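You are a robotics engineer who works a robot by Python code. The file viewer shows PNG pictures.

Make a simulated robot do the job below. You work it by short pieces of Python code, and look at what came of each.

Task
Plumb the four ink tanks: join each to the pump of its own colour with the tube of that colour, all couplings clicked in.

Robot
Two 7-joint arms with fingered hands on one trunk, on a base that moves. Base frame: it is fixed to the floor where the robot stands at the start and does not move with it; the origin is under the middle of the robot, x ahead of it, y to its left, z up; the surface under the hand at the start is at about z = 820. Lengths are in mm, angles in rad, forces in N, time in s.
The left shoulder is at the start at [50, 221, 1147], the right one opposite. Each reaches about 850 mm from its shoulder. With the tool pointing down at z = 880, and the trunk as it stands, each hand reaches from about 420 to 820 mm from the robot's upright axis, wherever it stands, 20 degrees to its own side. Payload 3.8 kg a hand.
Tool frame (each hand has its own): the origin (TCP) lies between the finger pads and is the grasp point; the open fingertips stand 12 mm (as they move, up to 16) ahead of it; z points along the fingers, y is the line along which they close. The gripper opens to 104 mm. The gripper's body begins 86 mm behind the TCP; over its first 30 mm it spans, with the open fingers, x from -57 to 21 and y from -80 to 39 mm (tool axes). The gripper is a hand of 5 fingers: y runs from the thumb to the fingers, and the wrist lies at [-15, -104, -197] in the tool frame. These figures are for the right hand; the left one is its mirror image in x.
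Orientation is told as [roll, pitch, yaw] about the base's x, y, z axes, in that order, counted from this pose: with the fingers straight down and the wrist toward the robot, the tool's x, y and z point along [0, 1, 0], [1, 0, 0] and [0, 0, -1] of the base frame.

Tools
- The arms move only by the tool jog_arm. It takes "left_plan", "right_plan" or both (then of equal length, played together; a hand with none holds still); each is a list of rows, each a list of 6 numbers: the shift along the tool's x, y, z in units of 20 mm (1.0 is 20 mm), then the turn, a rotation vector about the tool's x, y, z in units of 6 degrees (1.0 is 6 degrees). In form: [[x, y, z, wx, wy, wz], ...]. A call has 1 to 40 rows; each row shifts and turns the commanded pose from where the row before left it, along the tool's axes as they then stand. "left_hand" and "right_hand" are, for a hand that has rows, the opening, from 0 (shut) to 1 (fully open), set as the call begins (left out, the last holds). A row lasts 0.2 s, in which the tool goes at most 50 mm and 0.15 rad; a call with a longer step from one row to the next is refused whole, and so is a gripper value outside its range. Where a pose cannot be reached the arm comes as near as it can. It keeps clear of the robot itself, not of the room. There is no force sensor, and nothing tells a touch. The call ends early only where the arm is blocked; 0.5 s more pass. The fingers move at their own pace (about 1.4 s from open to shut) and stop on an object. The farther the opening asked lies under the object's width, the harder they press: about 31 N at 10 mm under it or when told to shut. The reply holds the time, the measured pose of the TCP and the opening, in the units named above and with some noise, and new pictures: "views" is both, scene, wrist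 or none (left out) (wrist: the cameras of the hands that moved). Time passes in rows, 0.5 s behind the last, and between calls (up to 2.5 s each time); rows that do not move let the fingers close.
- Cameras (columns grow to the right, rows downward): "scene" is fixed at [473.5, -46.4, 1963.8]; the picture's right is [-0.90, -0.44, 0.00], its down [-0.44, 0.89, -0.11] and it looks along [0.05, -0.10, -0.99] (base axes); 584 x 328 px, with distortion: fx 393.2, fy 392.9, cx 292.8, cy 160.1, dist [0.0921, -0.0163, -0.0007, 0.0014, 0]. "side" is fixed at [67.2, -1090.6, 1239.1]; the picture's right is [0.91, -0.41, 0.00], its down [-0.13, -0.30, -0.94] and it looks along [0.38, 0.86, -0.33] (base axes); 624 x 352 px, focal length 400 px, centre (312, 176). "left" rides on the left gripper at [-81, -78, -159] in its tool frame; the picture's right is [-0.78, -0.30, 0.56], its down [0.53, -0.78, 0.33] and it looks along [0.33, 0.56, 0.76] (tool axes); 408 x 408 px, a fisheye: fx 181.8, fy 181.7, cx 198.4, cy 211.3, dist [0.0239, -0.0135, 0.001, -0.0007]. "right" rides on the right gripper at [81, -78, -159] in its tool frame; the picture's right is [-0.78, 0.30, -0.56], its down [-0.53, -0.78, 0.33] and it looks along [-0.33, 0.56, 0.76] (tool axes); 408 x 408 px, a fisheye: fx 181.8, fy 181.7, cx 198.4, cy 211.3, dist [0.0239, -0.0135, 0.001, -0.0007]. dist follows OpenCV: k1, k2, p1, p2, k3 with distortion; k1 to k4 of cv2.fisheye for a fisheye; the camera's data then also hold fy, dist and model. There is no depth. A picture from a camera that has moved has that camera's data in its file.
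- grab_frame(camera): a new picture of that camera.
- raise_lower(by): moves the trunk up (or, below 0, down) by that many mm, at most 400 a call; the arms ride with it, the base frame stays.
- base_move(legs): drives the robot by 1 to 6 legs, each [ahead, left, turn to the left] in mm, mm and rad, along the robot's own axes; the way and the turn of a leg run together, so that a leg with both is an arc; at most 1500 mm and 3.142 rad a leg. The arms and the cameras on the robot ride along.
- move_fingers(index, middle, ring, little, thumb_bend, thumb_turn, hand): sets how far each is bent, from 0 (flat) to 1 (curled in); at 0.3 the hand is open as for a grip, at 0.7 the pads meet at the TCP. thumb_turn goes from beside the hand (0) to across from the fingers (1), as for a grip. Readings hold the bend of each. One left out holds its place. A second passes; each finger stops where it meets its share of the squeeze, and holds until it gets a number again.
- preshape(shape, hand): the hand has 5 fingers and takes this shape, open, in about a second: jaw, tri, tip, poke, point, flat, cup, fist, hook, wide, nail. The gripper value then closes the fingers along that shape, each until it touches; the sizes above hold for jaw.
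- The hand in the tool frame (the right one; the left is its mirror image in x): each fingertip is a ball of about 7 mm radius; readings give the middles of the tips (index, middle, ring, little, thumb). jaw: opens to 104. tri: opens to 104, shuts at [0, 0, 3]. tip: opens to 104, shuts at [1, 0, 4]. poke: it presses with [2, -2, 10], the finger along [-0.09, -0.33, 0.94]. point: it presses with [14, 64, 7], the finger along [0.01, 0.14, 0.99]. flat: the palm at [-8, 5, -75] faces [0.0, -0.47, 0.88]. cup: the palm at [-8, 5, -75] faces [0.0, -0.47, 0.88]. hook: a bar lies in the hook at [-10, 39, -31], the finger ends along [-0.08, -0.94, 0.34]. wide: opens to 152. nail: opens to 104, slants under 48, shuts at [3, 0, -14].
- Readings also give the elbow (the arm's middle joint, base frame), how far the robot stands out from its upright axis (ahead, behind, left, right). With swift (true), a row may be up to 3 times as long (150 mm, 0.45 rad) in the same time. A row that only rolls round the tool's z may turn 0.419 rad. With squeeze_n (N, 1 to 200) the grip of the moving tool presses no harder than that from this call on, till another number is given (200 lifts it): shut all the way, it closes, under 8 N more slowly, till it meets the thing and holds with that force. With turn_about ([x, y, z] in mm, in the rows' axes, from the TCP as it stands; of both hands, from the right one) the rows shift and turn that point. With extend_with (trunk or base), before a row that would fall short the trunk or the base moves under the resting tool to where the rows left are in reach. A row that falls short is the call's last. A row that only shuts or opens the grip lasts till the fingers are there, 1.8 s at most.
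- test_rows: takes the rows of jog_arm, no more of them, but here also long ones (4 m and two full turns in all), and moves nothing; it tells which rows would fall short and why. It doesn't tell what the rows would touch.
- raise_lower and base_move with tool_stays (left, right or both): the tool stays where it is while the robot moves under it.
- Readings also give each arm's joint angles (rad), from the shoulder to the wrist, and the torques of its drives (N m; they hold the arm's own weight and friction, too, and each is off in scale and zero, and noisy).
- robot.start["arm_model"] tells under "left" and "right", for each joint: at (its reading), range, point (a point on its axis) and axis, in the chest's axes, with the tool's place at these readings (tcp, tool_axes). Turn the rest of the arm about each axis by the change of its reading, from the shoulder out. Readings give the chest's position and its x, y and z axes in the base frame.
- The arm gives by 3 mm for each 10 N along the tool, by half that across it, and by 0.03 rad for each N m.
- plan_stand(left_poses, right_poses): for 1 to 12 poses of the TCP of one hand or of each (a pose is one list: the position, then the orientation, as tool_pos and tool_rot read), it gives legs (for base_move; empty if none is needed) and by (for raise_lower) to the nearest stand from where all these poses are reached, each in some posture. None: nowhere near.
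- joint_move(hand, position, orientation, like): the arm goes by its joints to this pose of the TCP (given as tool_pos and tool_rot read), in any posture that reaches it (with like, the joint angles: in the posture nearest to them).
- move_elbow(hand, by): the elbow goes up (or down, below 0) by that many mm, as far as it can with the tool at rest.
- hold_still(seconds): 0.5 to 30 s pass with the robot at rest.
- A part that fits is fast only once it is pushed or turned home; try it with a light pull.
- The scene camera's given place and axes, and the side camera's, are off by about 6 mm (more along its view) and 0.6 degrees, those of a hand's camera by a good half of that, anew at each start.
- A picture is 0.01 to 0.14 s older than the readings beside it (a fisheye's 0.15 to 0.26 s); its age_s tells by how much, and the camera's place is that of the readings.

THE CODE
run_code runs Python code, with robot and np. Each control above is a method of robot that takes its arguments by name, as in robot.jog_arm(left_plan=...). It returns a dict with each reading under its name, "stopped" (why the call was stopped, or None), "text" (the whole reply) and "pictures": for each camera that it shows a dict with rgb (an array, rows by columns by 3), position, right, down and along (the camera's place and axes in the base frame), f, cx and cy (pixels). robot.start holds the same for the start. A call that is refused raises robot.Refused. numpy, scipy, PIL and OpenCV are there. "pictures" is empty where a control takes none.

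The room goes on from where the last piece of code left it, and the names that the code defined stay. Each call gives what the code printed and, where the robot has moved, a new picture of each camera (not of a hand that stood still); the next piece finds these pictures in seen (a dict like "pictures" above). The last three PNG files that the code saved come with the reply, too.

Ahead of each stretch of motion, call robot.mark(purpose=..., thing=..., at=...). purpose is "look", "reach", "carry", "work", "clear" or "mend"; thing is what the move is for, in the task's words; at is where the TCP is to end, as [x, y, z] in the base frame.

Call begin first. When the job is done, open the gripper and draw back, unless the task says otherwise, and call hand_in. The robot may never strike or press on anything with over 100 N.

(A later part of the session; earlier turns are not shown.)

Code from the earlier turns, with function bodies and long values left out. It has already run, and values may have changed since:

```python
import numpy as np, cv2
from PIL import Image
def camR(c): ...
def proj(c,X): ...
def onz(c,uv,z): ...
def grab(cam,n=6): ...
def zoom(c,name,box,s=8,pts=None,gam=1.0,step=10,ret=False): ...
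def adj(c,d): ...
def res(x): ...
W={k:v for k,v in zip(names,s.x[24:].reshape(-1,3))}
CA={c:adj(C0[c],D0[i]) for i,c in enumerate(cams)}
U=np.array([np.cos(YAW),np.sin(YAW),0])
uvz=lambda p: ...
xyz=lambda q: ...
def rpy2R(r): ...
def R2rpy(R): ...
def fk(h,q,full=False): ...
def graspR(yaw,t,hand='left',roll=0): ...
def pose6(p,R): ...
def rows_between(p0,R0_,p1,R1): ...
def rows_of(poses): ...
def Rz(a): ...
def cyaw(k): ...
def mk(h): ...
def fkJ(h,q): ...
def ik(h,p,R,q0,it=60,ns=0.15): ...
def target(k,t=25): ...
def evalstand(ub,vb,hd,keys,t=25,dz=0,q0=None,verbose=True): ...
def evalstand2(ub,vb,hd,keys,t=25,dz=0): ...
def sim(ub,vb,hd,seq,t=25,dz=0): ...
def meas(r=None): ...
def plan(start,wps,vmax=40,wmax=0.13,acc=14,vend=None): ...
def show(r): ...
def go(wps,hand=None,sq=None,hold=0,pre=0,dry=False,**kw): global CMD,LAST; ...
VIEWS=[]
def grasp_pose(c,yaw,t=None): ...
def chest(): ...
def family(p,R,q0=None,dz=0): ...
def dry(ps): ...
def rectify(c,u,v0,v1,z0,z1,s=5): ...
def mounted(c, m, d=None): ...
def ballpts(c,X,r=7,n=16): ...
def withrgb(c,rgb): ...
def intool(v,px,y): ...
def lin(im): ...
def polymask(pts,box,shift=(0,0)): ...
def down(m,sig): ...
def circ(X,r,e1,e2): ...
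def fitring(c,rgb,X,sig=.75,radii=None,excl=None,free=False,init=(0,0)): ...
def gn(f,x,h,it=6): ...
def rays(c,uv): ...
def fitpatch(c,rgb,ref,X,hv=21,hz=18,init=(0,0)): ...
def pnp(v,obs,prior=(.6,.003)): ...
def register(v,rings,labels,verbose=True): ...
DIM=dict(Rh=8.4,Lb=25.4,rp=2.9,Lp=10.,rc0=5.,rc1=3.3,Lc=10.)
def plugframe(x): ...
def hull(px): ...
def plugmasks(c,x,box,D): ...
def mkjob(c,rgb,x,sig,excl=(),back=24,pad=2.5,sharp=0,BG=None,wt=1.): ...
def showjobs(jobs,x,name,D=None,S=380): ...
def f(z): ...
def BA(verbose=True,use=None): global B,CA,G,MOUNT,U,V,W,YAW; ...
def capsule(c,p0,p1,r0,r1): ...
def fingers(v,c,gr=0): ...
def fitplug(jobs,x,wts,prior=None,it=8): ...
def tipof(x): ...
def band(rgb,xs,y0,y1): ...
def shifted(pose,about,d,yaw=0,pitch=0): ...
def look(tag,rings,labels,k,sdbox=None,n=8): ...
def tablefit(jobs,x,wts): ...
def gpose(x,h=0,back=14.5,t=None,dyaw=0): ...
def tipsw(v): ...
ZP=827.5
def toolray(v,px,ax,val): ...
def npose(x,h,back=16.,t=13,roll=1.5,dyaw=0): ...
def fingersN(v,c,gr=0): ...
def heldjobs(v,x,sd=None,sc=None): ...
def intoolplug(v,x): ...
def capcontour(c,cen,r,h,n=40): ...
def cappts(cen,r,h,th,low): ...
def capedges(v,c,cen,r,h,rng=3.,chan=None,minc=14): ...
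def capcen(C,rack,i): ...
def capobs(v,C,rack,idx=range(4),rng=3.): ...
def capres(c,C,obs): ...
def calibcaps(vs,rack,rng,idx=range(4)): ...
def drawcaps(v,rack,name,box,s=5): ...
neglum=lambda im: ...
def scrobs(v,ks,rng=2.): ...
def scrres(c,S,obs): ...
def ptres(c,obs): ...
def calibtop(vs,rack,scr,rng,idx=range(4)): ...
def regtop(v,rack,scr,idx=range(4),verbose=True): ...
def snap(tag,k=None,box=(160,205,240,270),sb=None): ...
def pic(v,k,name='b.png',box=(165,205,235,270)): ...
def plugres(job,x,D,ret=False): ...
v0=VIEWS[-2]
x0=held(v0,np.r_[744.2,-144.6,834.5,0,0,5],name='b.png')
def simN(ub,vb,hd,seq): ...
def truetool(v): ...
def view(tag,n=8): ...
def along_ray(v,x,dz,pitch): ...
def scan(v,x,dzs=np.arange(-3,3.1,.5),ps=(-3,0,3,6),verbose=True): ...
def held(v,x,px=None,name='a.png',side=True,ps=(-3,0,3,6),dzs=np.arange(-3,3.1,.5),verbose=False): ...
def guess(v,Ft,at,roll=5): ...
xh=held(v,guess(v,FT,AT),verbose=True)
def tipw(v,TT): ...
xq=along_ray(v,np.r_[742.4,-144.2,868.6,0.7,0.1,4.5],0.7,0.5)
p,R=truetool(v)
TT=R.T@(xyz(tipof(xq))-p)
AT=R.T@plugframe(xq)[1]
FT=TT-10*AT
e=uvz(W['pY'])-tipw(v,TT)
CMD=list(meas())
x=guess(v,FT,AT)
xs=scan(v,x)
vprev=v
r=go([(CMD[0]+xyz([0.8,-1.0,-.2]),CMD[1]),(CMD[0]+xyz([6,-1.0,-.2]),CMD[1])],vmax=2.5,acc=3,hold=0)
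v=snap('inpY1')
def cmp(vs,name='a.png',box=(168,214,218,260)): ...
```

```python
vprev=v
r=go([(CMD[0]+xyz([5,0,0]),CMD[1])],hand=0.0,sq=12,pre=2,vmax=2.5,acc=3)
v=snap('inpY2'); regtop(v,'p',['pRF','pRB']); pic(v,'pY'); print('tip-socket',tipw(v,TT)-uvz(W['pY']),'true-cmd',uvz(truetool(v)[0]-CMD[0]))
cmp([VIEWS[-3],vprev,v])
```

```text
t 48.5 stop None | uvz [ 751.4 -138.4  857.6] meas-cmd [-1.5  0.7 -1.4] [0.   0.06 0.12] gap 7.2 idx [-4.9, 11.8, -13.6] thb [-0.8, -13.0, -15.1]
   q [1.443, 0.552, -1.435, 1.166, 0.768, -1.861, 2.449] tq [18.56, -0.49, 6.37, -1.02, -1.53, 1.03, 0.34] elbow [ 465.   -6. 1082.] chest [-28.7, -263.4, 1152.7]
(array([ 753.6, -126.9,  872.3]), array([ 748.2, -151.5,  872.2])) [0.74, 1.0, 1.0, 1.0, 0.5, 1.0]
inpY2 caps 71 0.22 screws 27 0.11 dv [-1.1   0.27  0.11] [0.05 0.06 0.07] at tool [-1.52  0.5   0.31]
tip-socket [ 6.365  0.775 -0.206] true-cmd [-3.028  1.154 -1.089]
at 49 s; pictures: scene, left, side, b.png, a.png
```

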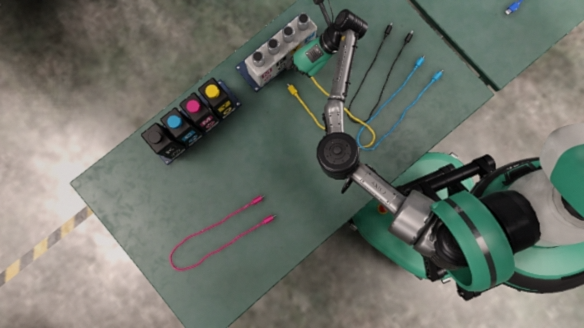

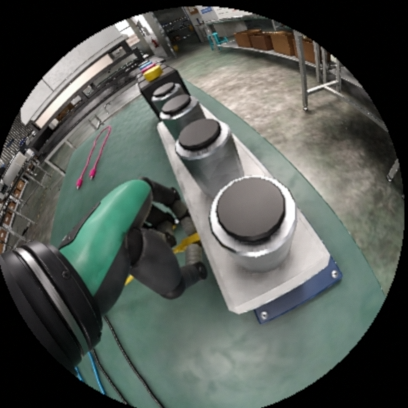

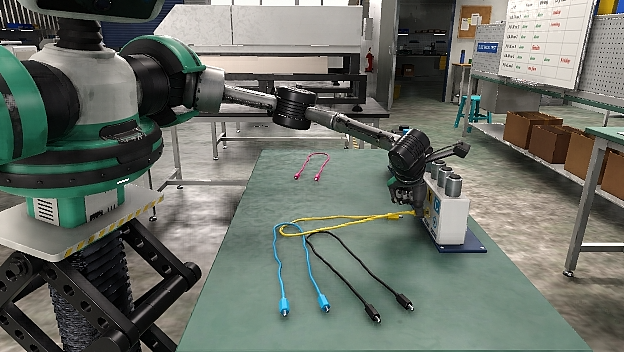

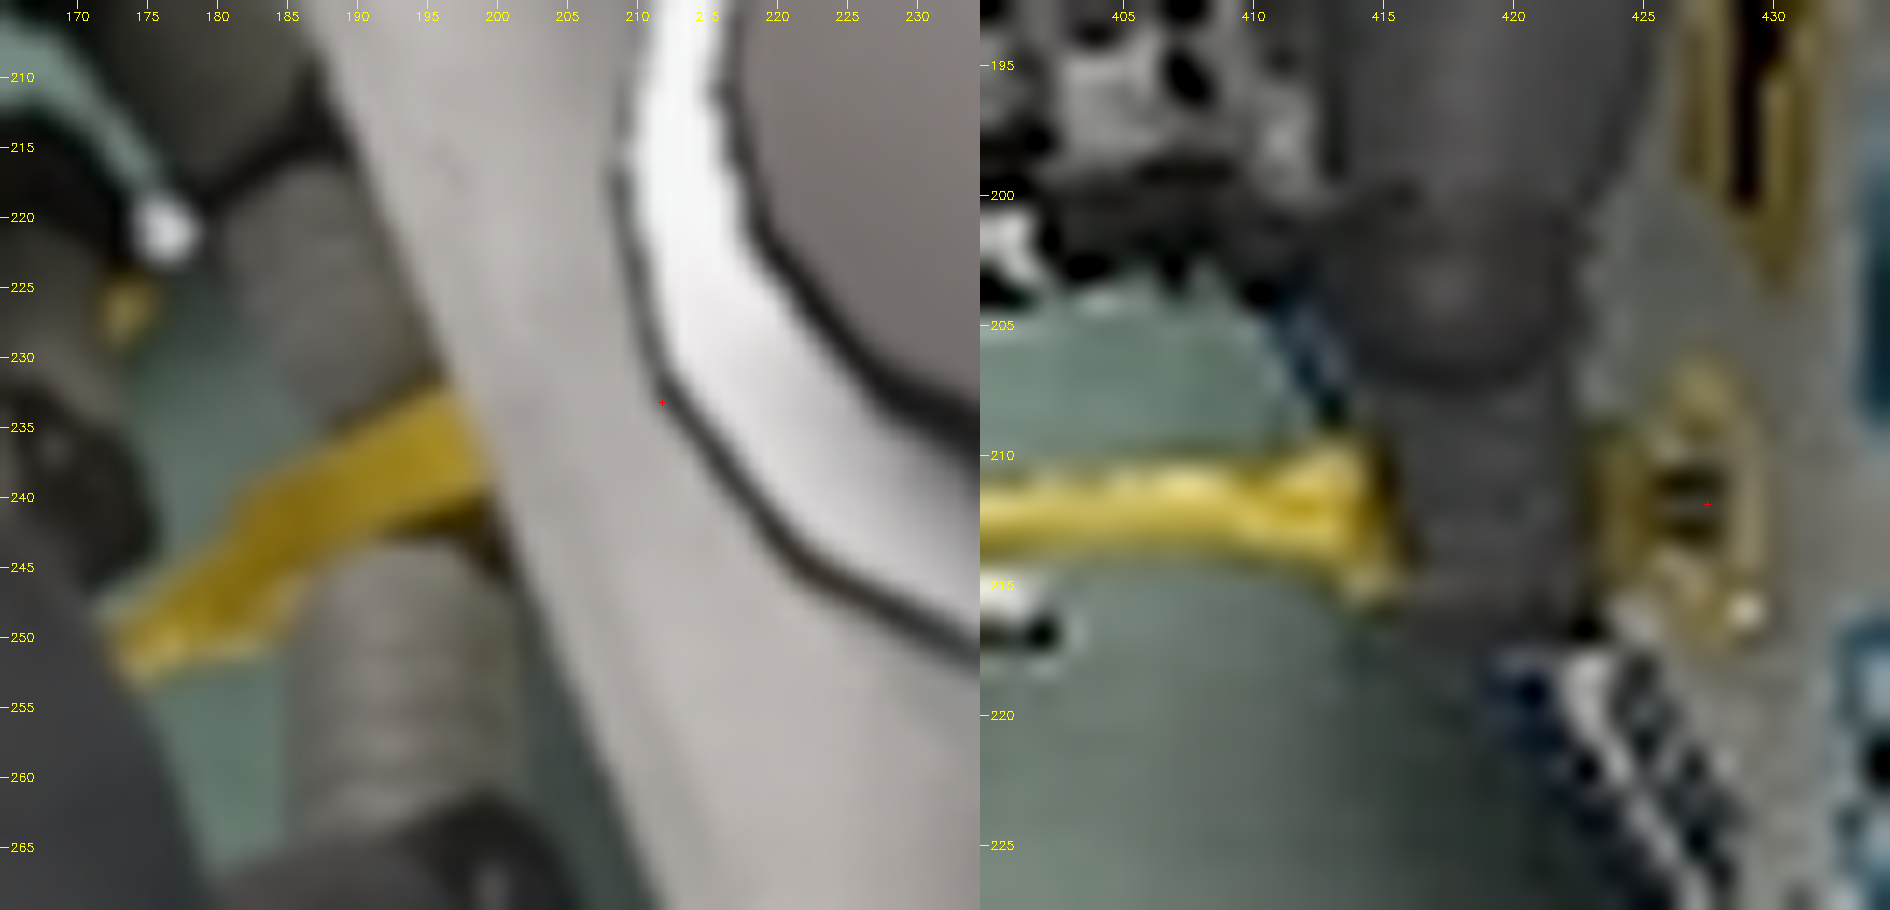

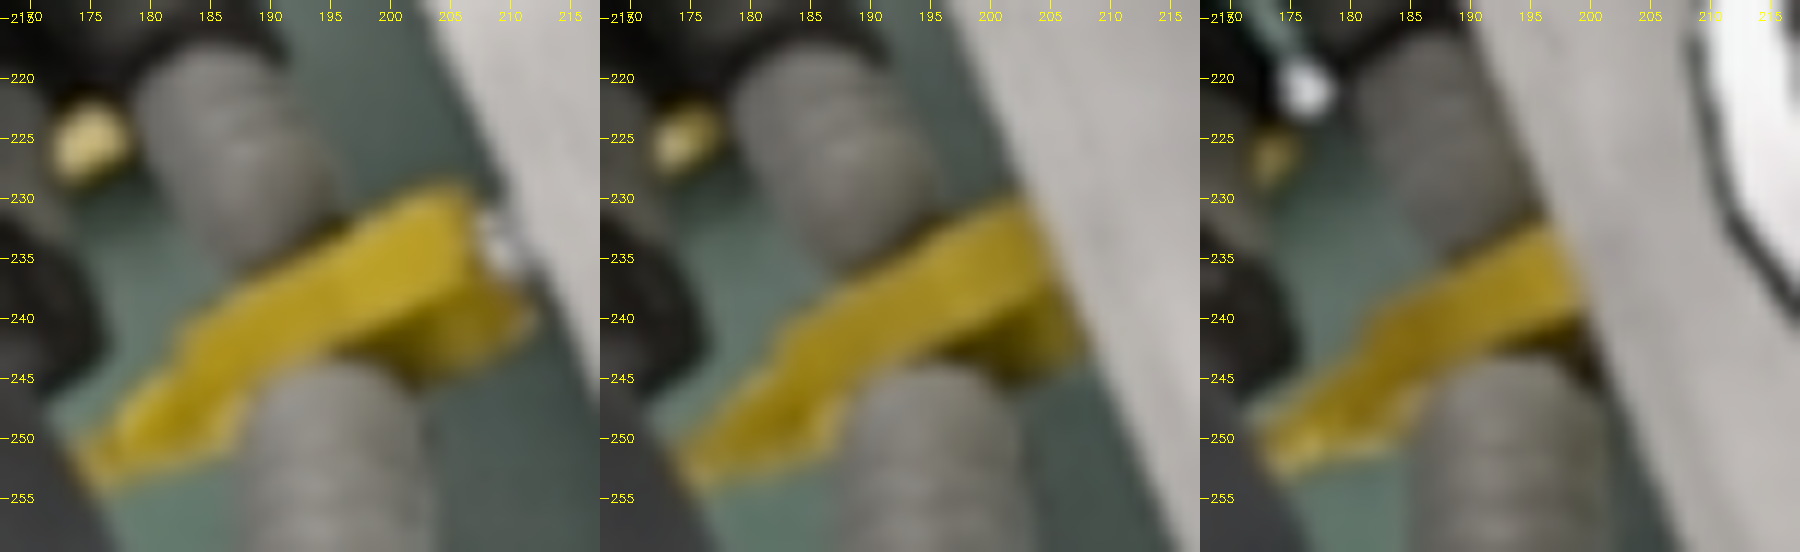

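```python
vprev=v
r=go([(CMD[0]+xyz([6,-.4,0]),CMD[1])],hand=0.0,sq=18,pre=1,vmax=2.5,acc=3)
v=snap('inpY3'); regtop(v,'p',['pRF','pRB']); pic(v,'pY'); print('tip-socket',tipw(v,TT)-uvz(W['pY']),'true-cmd',uvz(truetool(v)[0]-CMD[0]))
cmp([VIEWS[-3],vprev,v])
```

```text
t 49.7 stop None | uvz [ 755.1 -137.7  857.8] meas-cmd [-3.8  1.7 -1.2] [0.12 0.05 0.12] gap 7.2 idx [-4.9, 11.8, -13.6] thb [-1.4, -12.6, -15.9]
   q [1.447, 0.538, -1.435, 1.136, 0.766, -1.854, 2.435] tq [21.22, 0.14, 6.59, -1.72, -2.51, 1.78, 0.6] elbow [ 466.  -10. 1083.] chest [-28.0, -262.3, 1152.4]
(array([ 757. , -126.6,  873.1]), array([ 752.1, -150.9,  873.9])) [0.74, 1.0, 1.0, 1.0, 0.5, 1.0]
inpY3 caps 70 0.28 screws 32 0.08 dv [-1.22  0.07 -0.67] [0.02 0.11 0.06] at tool [-1.95 -0.11  0.05]
tip-socket [ 9.613  0.797 -0.314] true-cmd [-5.798  1.574 -1.152]
at 50 s; pictures: scene, left, side, b.png, a.png
```

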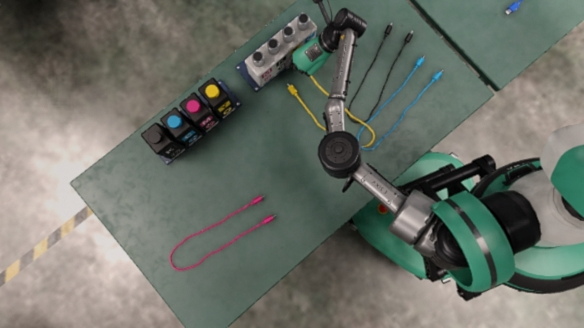

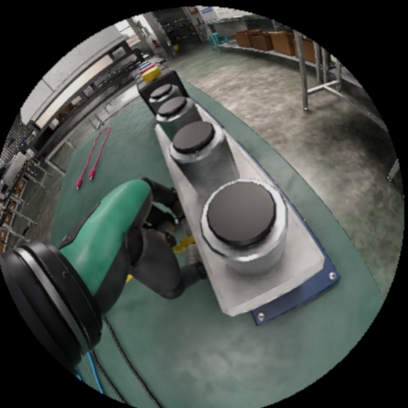

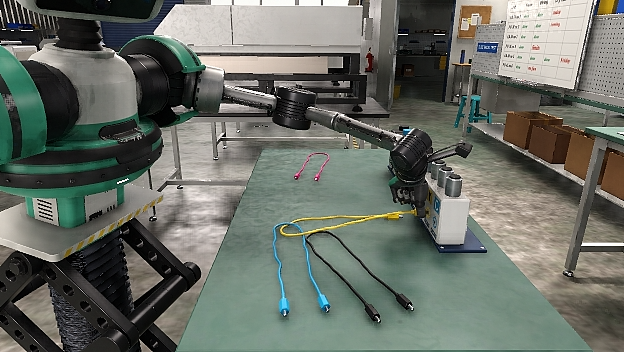

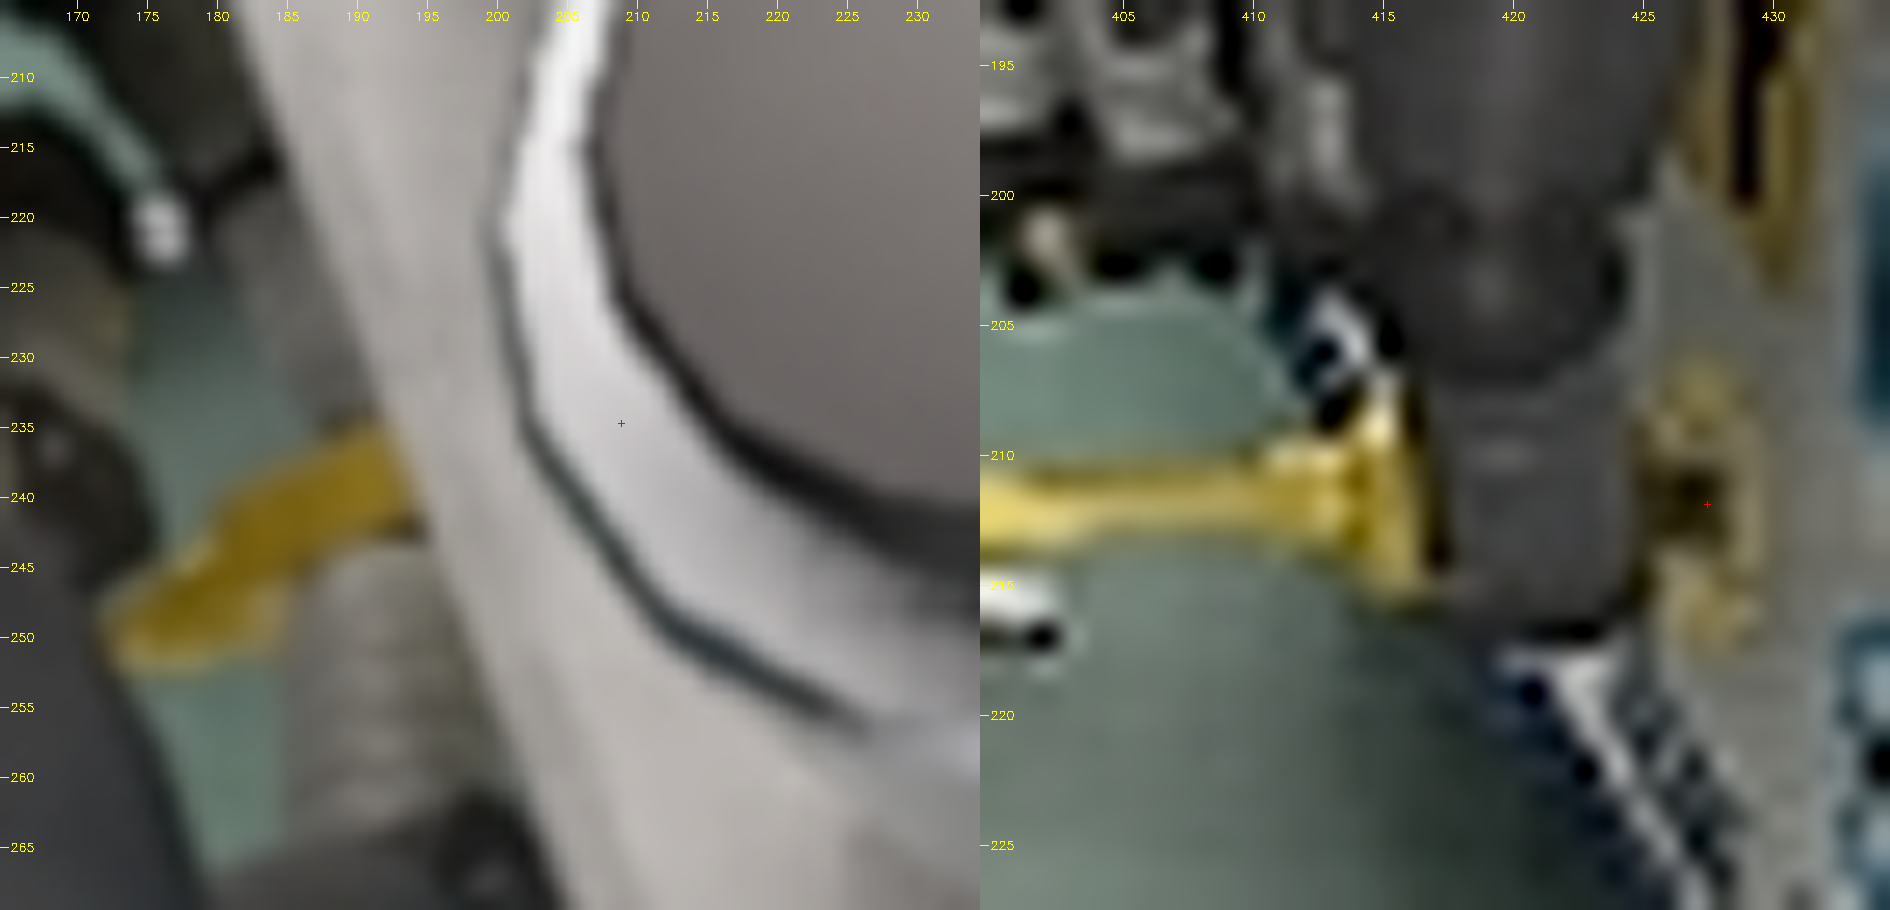

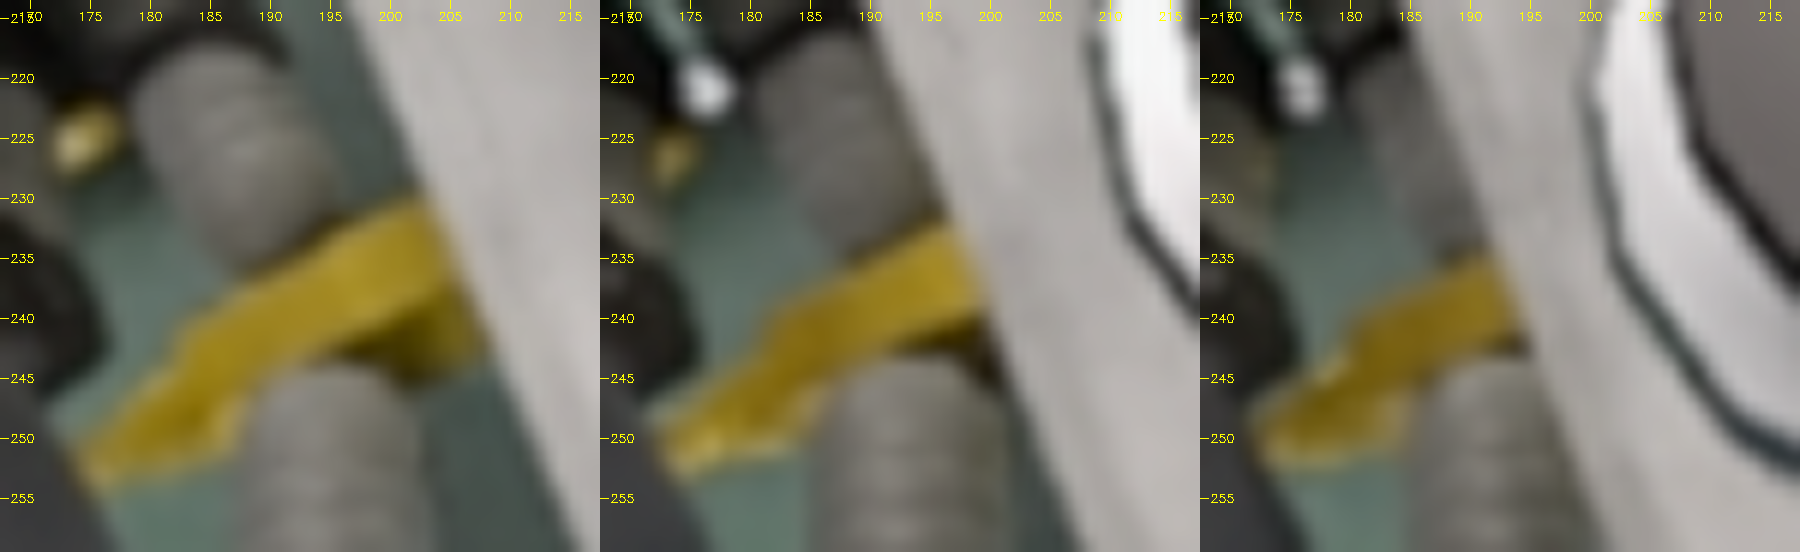

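```python
vprev=v; cen=W['pY']-19*U
w=shifted(CMD,cen,[6,-1.2,0],yaw=3)
r=go([w],hand=0.0,sq=25,pre=1,vmax=2.5,wmax=.02,acc=3)
v=snap('inpY4'); regtop(v,'p',['pRF','pRB']); pic(v,'pY'); print('tip-socket',tipw(v,TT)-uvz(W['pY']),'true-cmd',uvz(truetool(v)[0]-CMD[0]))
cmp([VIEWS[-3],vprev,v])
```

```text
t 50.8 stop None | uvz [ 758.7 -140.2  857.5] meas-cmd [-6.1  0.1 -1.5] [ 0.29  0.06 -0.31] gap 7.2 idx [-4.3, 10.3, -13.6] thb [0.3, -11.7, -14.4]
   q [1.45, 0.492, -1.429, 1.058, 0.763, -1.859, 2.443] tq [22.35, 0.57, 5.92, -0.82, -2.72, 2.08, 0.71] elbow [ 468.  -25. 1081.] chest [-28.5, -262.0, 1152.4]
(array([ 760.1, -130.8,  872.8]), array([ 755.6, -152.8,  871.9])) [0.74, 1.0, 1.0, 1.0, 0.5, 1.0]
inpY4 caps 70 0.22 screws 38 0.17 dv [-0.51  0.68  0.05] [ 0.04  0.13 -0.05] at tool [-0.5   0.36  1.01]
tip-socket [14.737 -0.078  0.382] true-cmd [-6.637  0.41  -0.49 ]
at 51 s; pictures: scene, left, side, b.png, a.png
```

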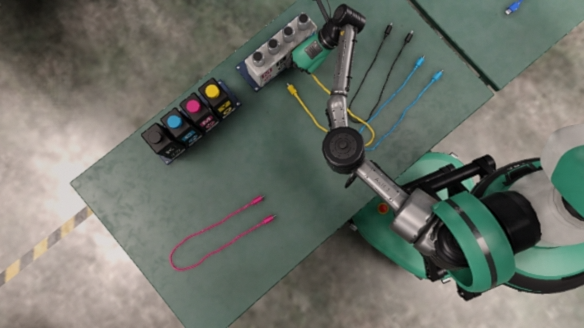

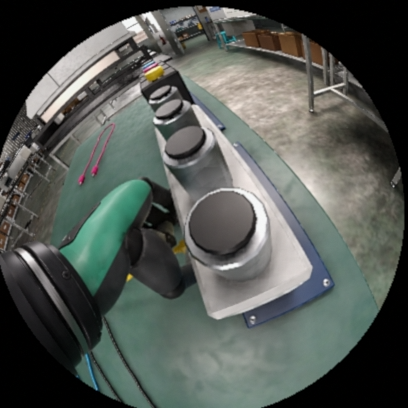

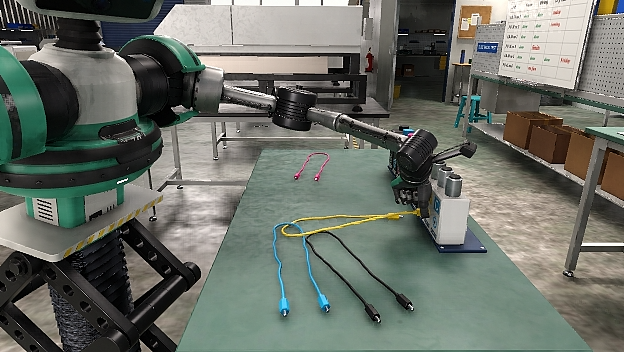

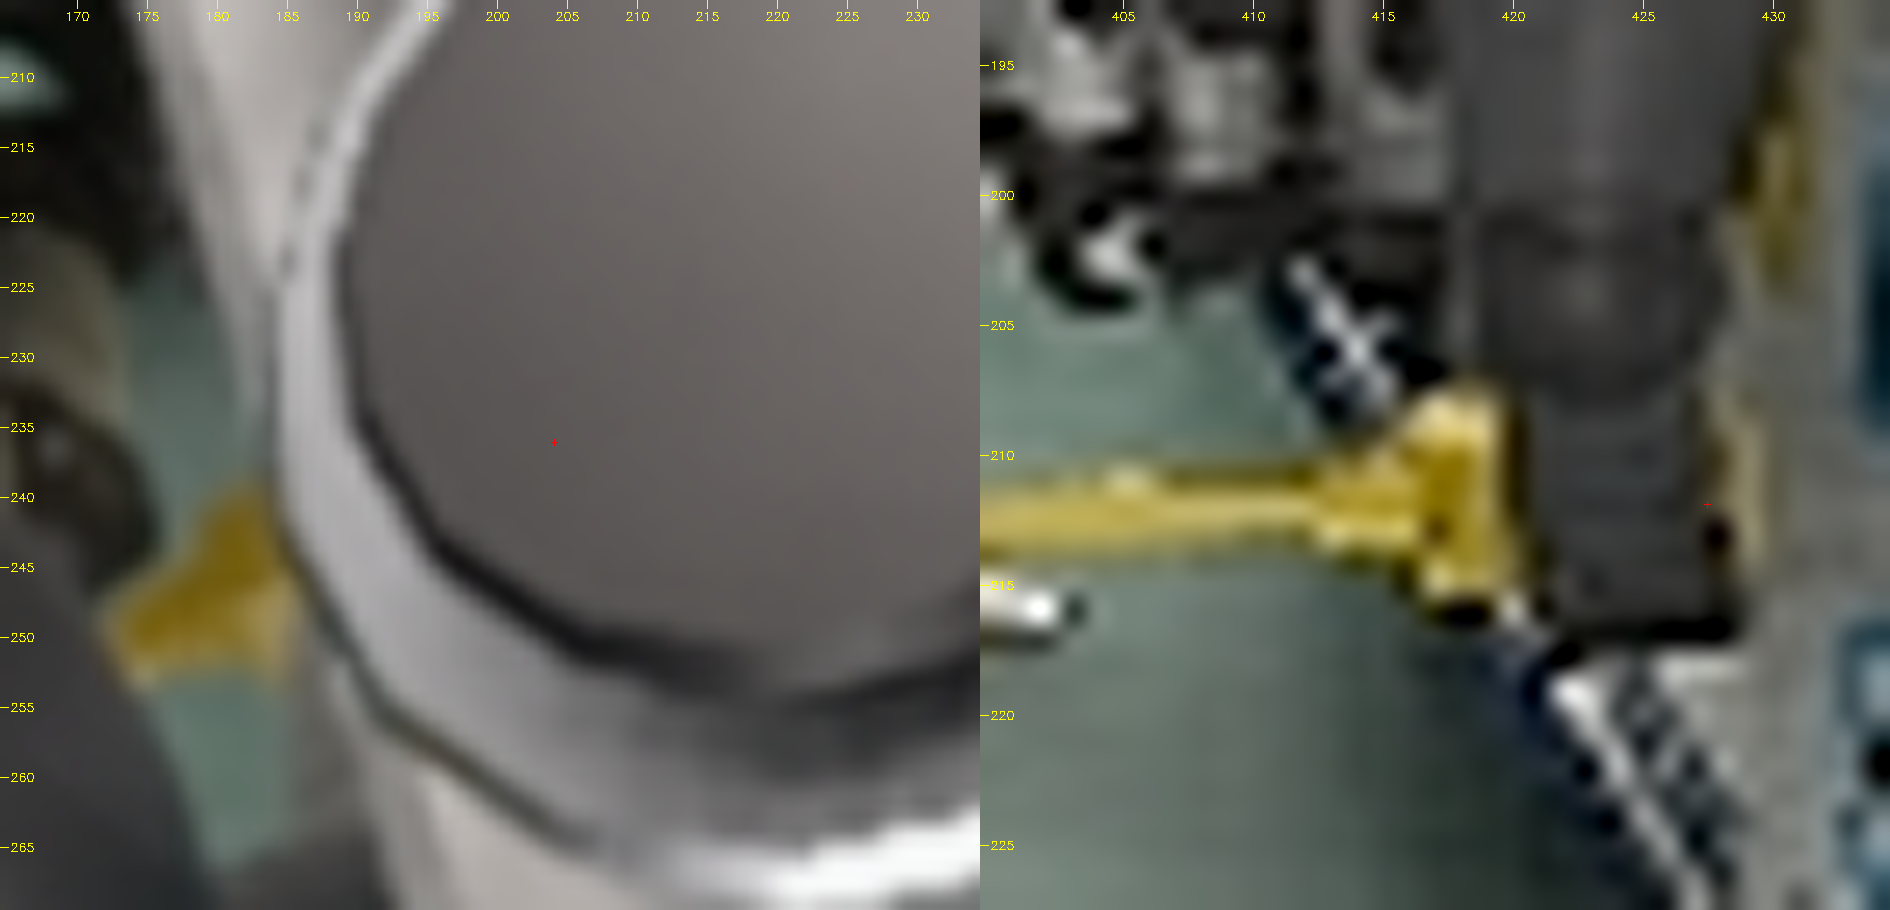

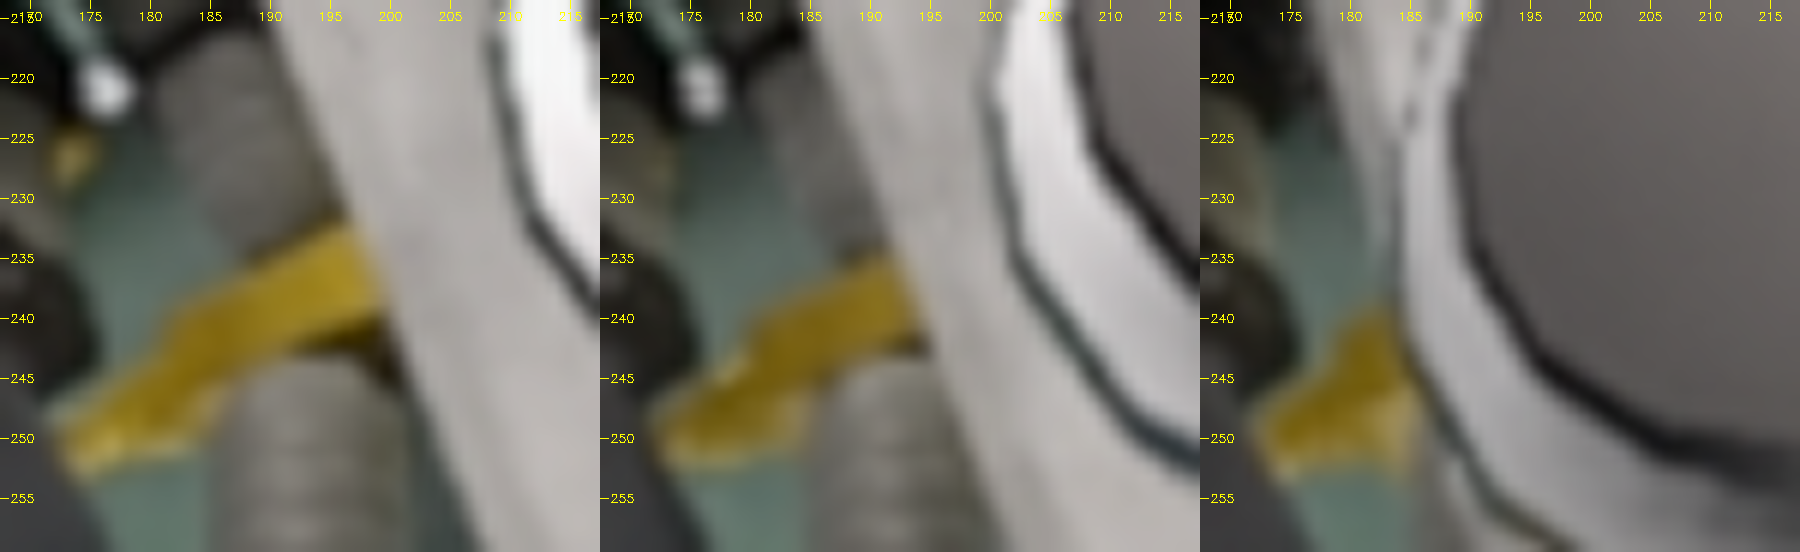

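```python
vprev=v
r=go([(CMD[0]+xyz([-13,0,0]),CMD[1])],vmax=5,acc=4)
v=snap('pullpY'); regtop(v,'p',['pRF','pRB']); pic(v,'pY'); print('tip-socket',tipw(v,TT)-uvz(W['pY']),'true-cmd',uvz(truetool(v)[0]-CMD[0]))
cmp([VIEWS[-3],vprev,v])
```

```text
t 52.1 stop None | uvz [ 756.4 -141.1  857.3] meas-cmd [ 4.5 -0.9 -1.7] [-0.17  0.11  0.15] gap 6.0 idx [-3.5, 10.9, -13.2] thb [-3.4, -12.8, -14.9]
   q [1.443, 0.517, -1.415, 1.107, 0.766, -1.878, 2.466] tq [15.43, -0.7, 4.65, -0.22, 0.44, -1.73, 0.06] elbow [ 468.  -17. 1080.] chest [-26.1, -265.0, 1152.7]
(array([ 756.7, -130.8,  871.4]), array([ 756.5, -154.6,  872.5])) [0.74, 1.0, 1.0, 1.0, 0.5, 1.0]
pullpY caps 69 0.21 screws 35 0.12 dv [-0.63  1.15  0.42] [0.05 0.04 0.03] at tool [-0.83  0.95  0.78]
tip-socket [12.089 -0.061 -0.008] true-cmd [ 3.711  0.088 -0.918]
at 52 s; pictures: scene, right, left, side, b.png, a.png
```

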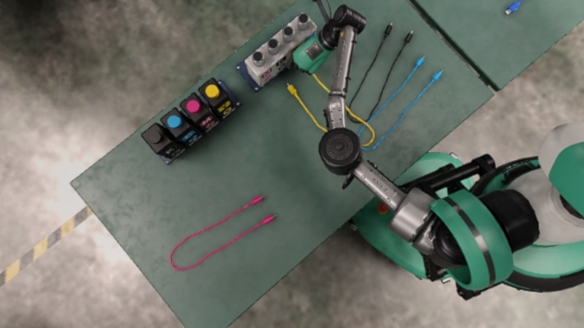

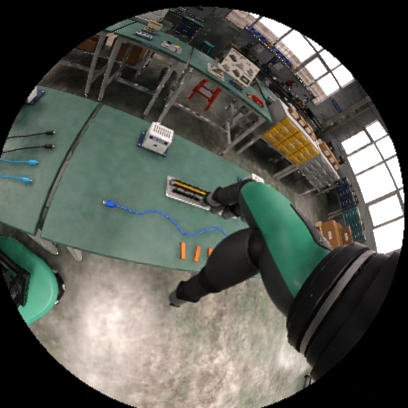

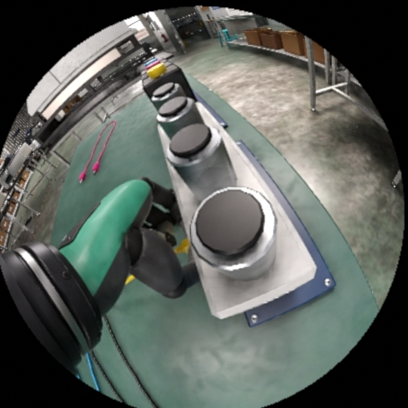

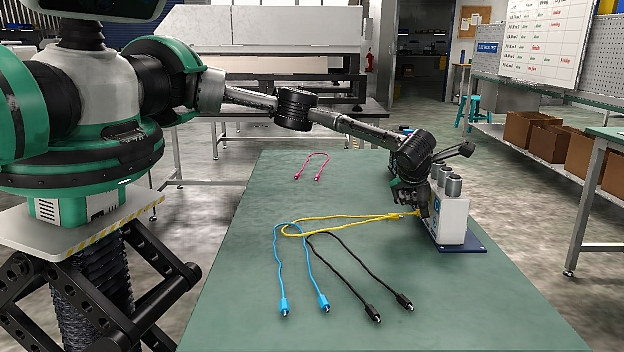

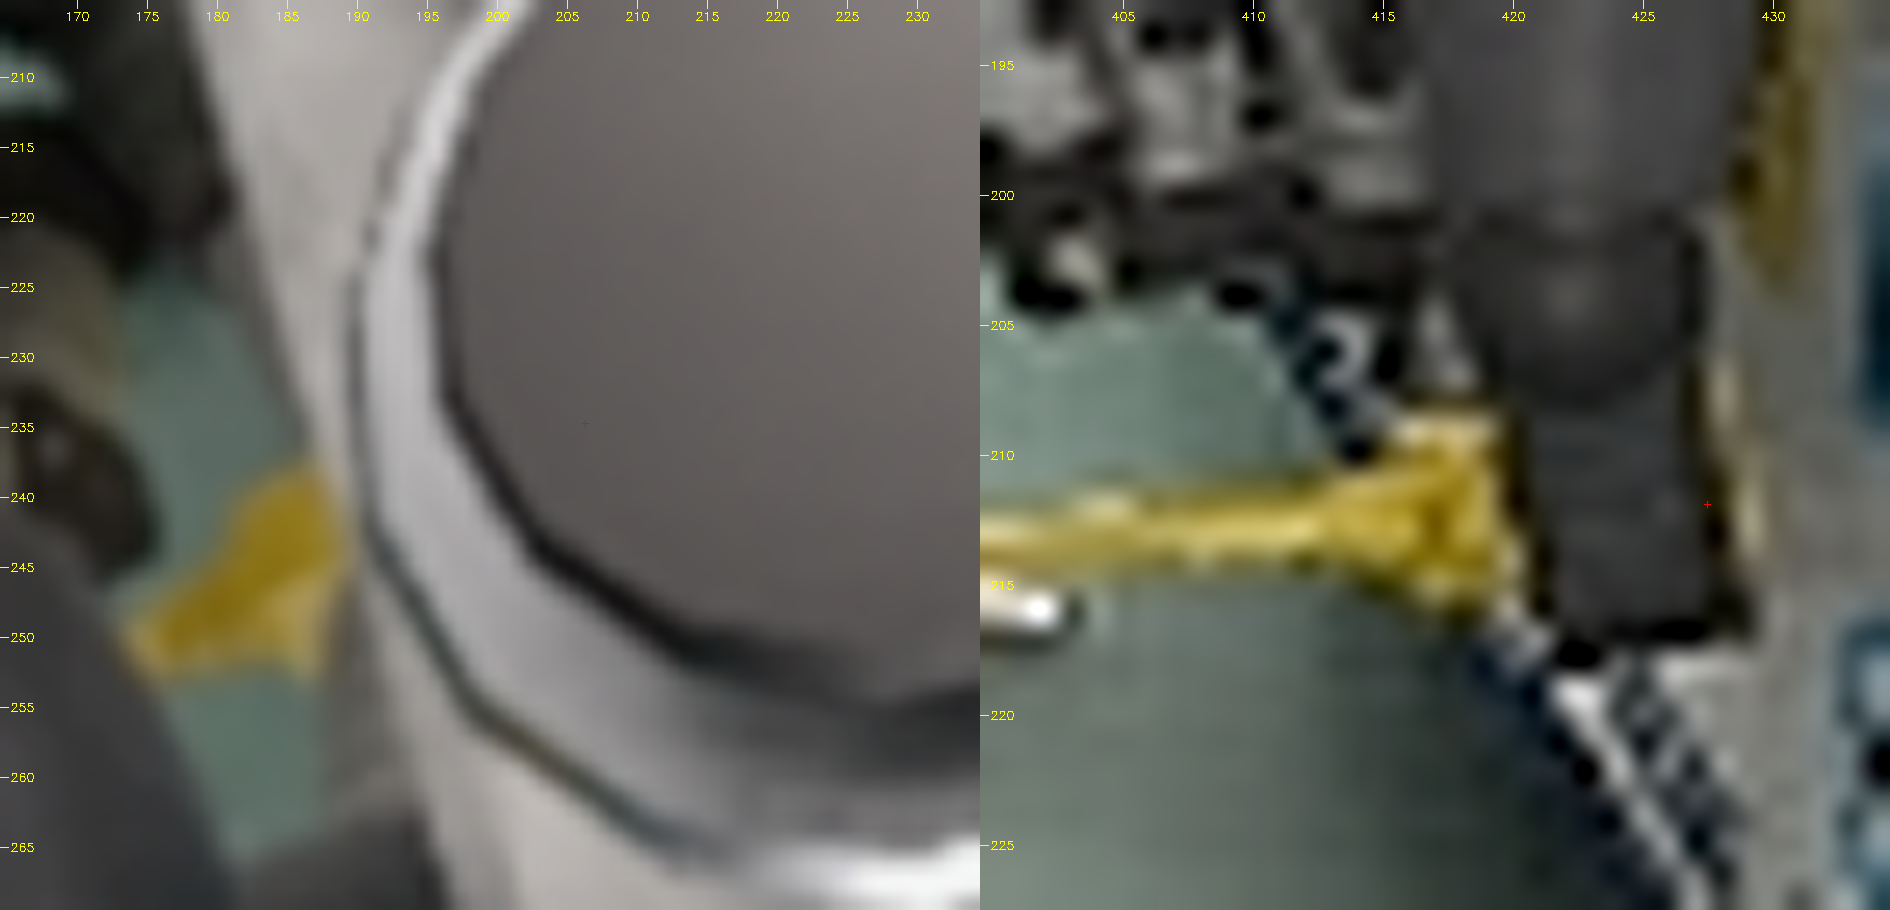

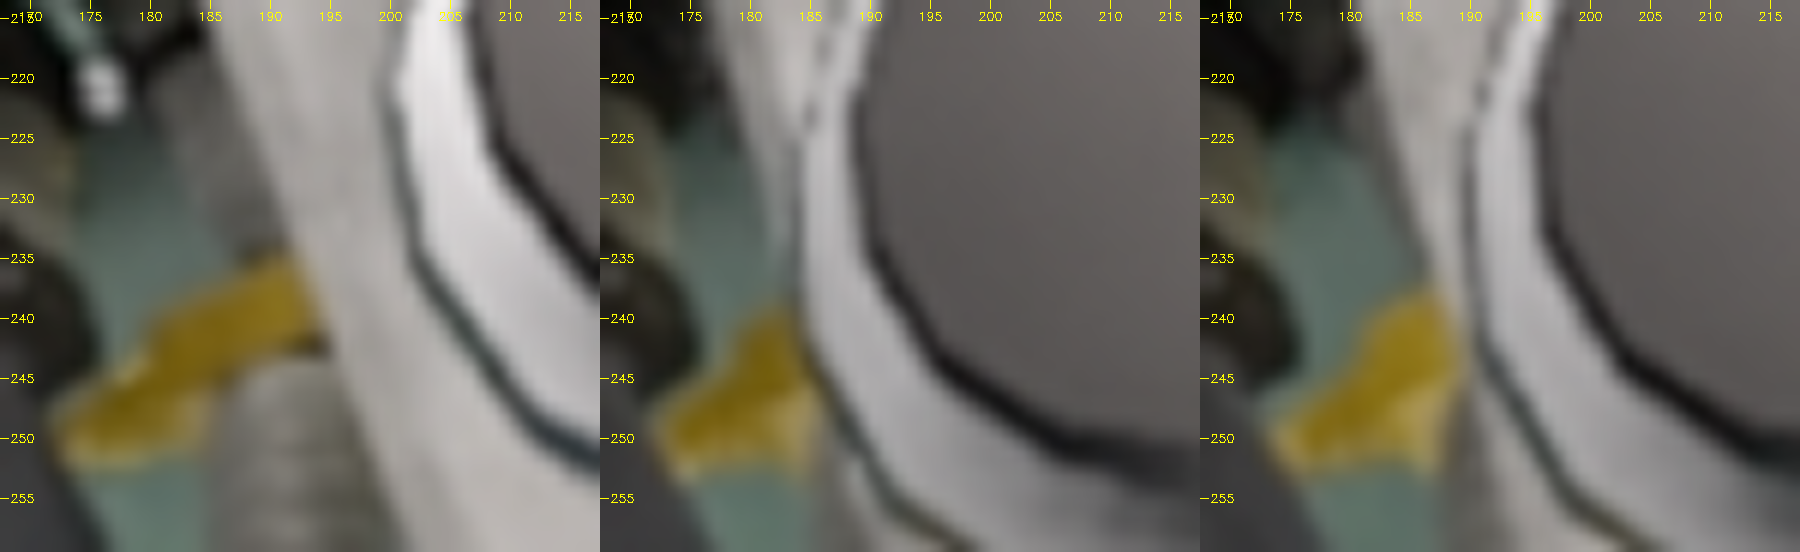

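```python
sc=grab('scene',4); sd=grab('side',4)
def findtable(x,views):
    for it in range(2):
        jobs=[mkjob(c,rgb,x,sg,back=33,pad=pad,sharp=sh,excl=ex) for c,rgb,sg,pad,sh,w,ex in views]; x=tablefit(jobs,x,[q[5] for q in views])
    return x,jobs
SCN=lambda im,ex=(): (CA['scene'],im['rgb'],.7,2,0,1/10,ex)
SID=lambda im,ex=(): (CA['side'],im['rgb'],.3,1.5,.8,1/30,ex)
zoom(sc,'b.png',(270,60,400,165),9)
x=np.r_[uvz(onz(CA['scene'],(290,86),ZP)),0,0,0]; xY1,jobs=findtable(x,[SCN(sc)]); print(xY1); showjobs(jobs,xY1,'a.png')
v=VIEWS[-1]; p,R=truetool(v); cm=camR(v['cam'])
def cambox(v,a=14,b=14,l0=-28,l1=0):
    cm=camR(v['cam']); return np.array([v['cam']['position']+i*a*cm[0]+j*b*cm[1]+l*cm[2] for i in(-1,1) for j in(-1,1) for l in(l0,l1)])
bx=cambox(v); print(uvz(bx)-uvz(v['cam']['position']))
a1=zoom(sd,None,(440,125,490,175),14,ret=True,gam=.7,pts=proj(CA['side'],np.vstack([bx,v['cam']['position']])))
q=[q for q in VIEWS if q['tag']=='hovNail'][0]; a2=zoom(q['sd'],None,(415,125,465,175),14,ret=True,gam=.7,pts=proj(CA['side'],np.vstack([cambox(q),q['cam']['position']])))
Image.fromarray(np.hstack([a1,a2])).save('c.png')
```

```text
[720.532 -76.169 827.499  -4.685   0.     -0.   ]
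[[ -1.546  -1.125  34.24 ]
 [ -6.228  14.746  11.652]
 [-13.817 -22.844  21.523]
 [-18.5    -6.973  -1.064]
 [ 23.182  -8.898  23.652]
 [ 18.5     6.973   1.064]
 [ 10.911 -30.617  10.935]
 [  6.228 -14.746 -11.652]]
at 52 s; pictures: b.png, a.png, c.png
```

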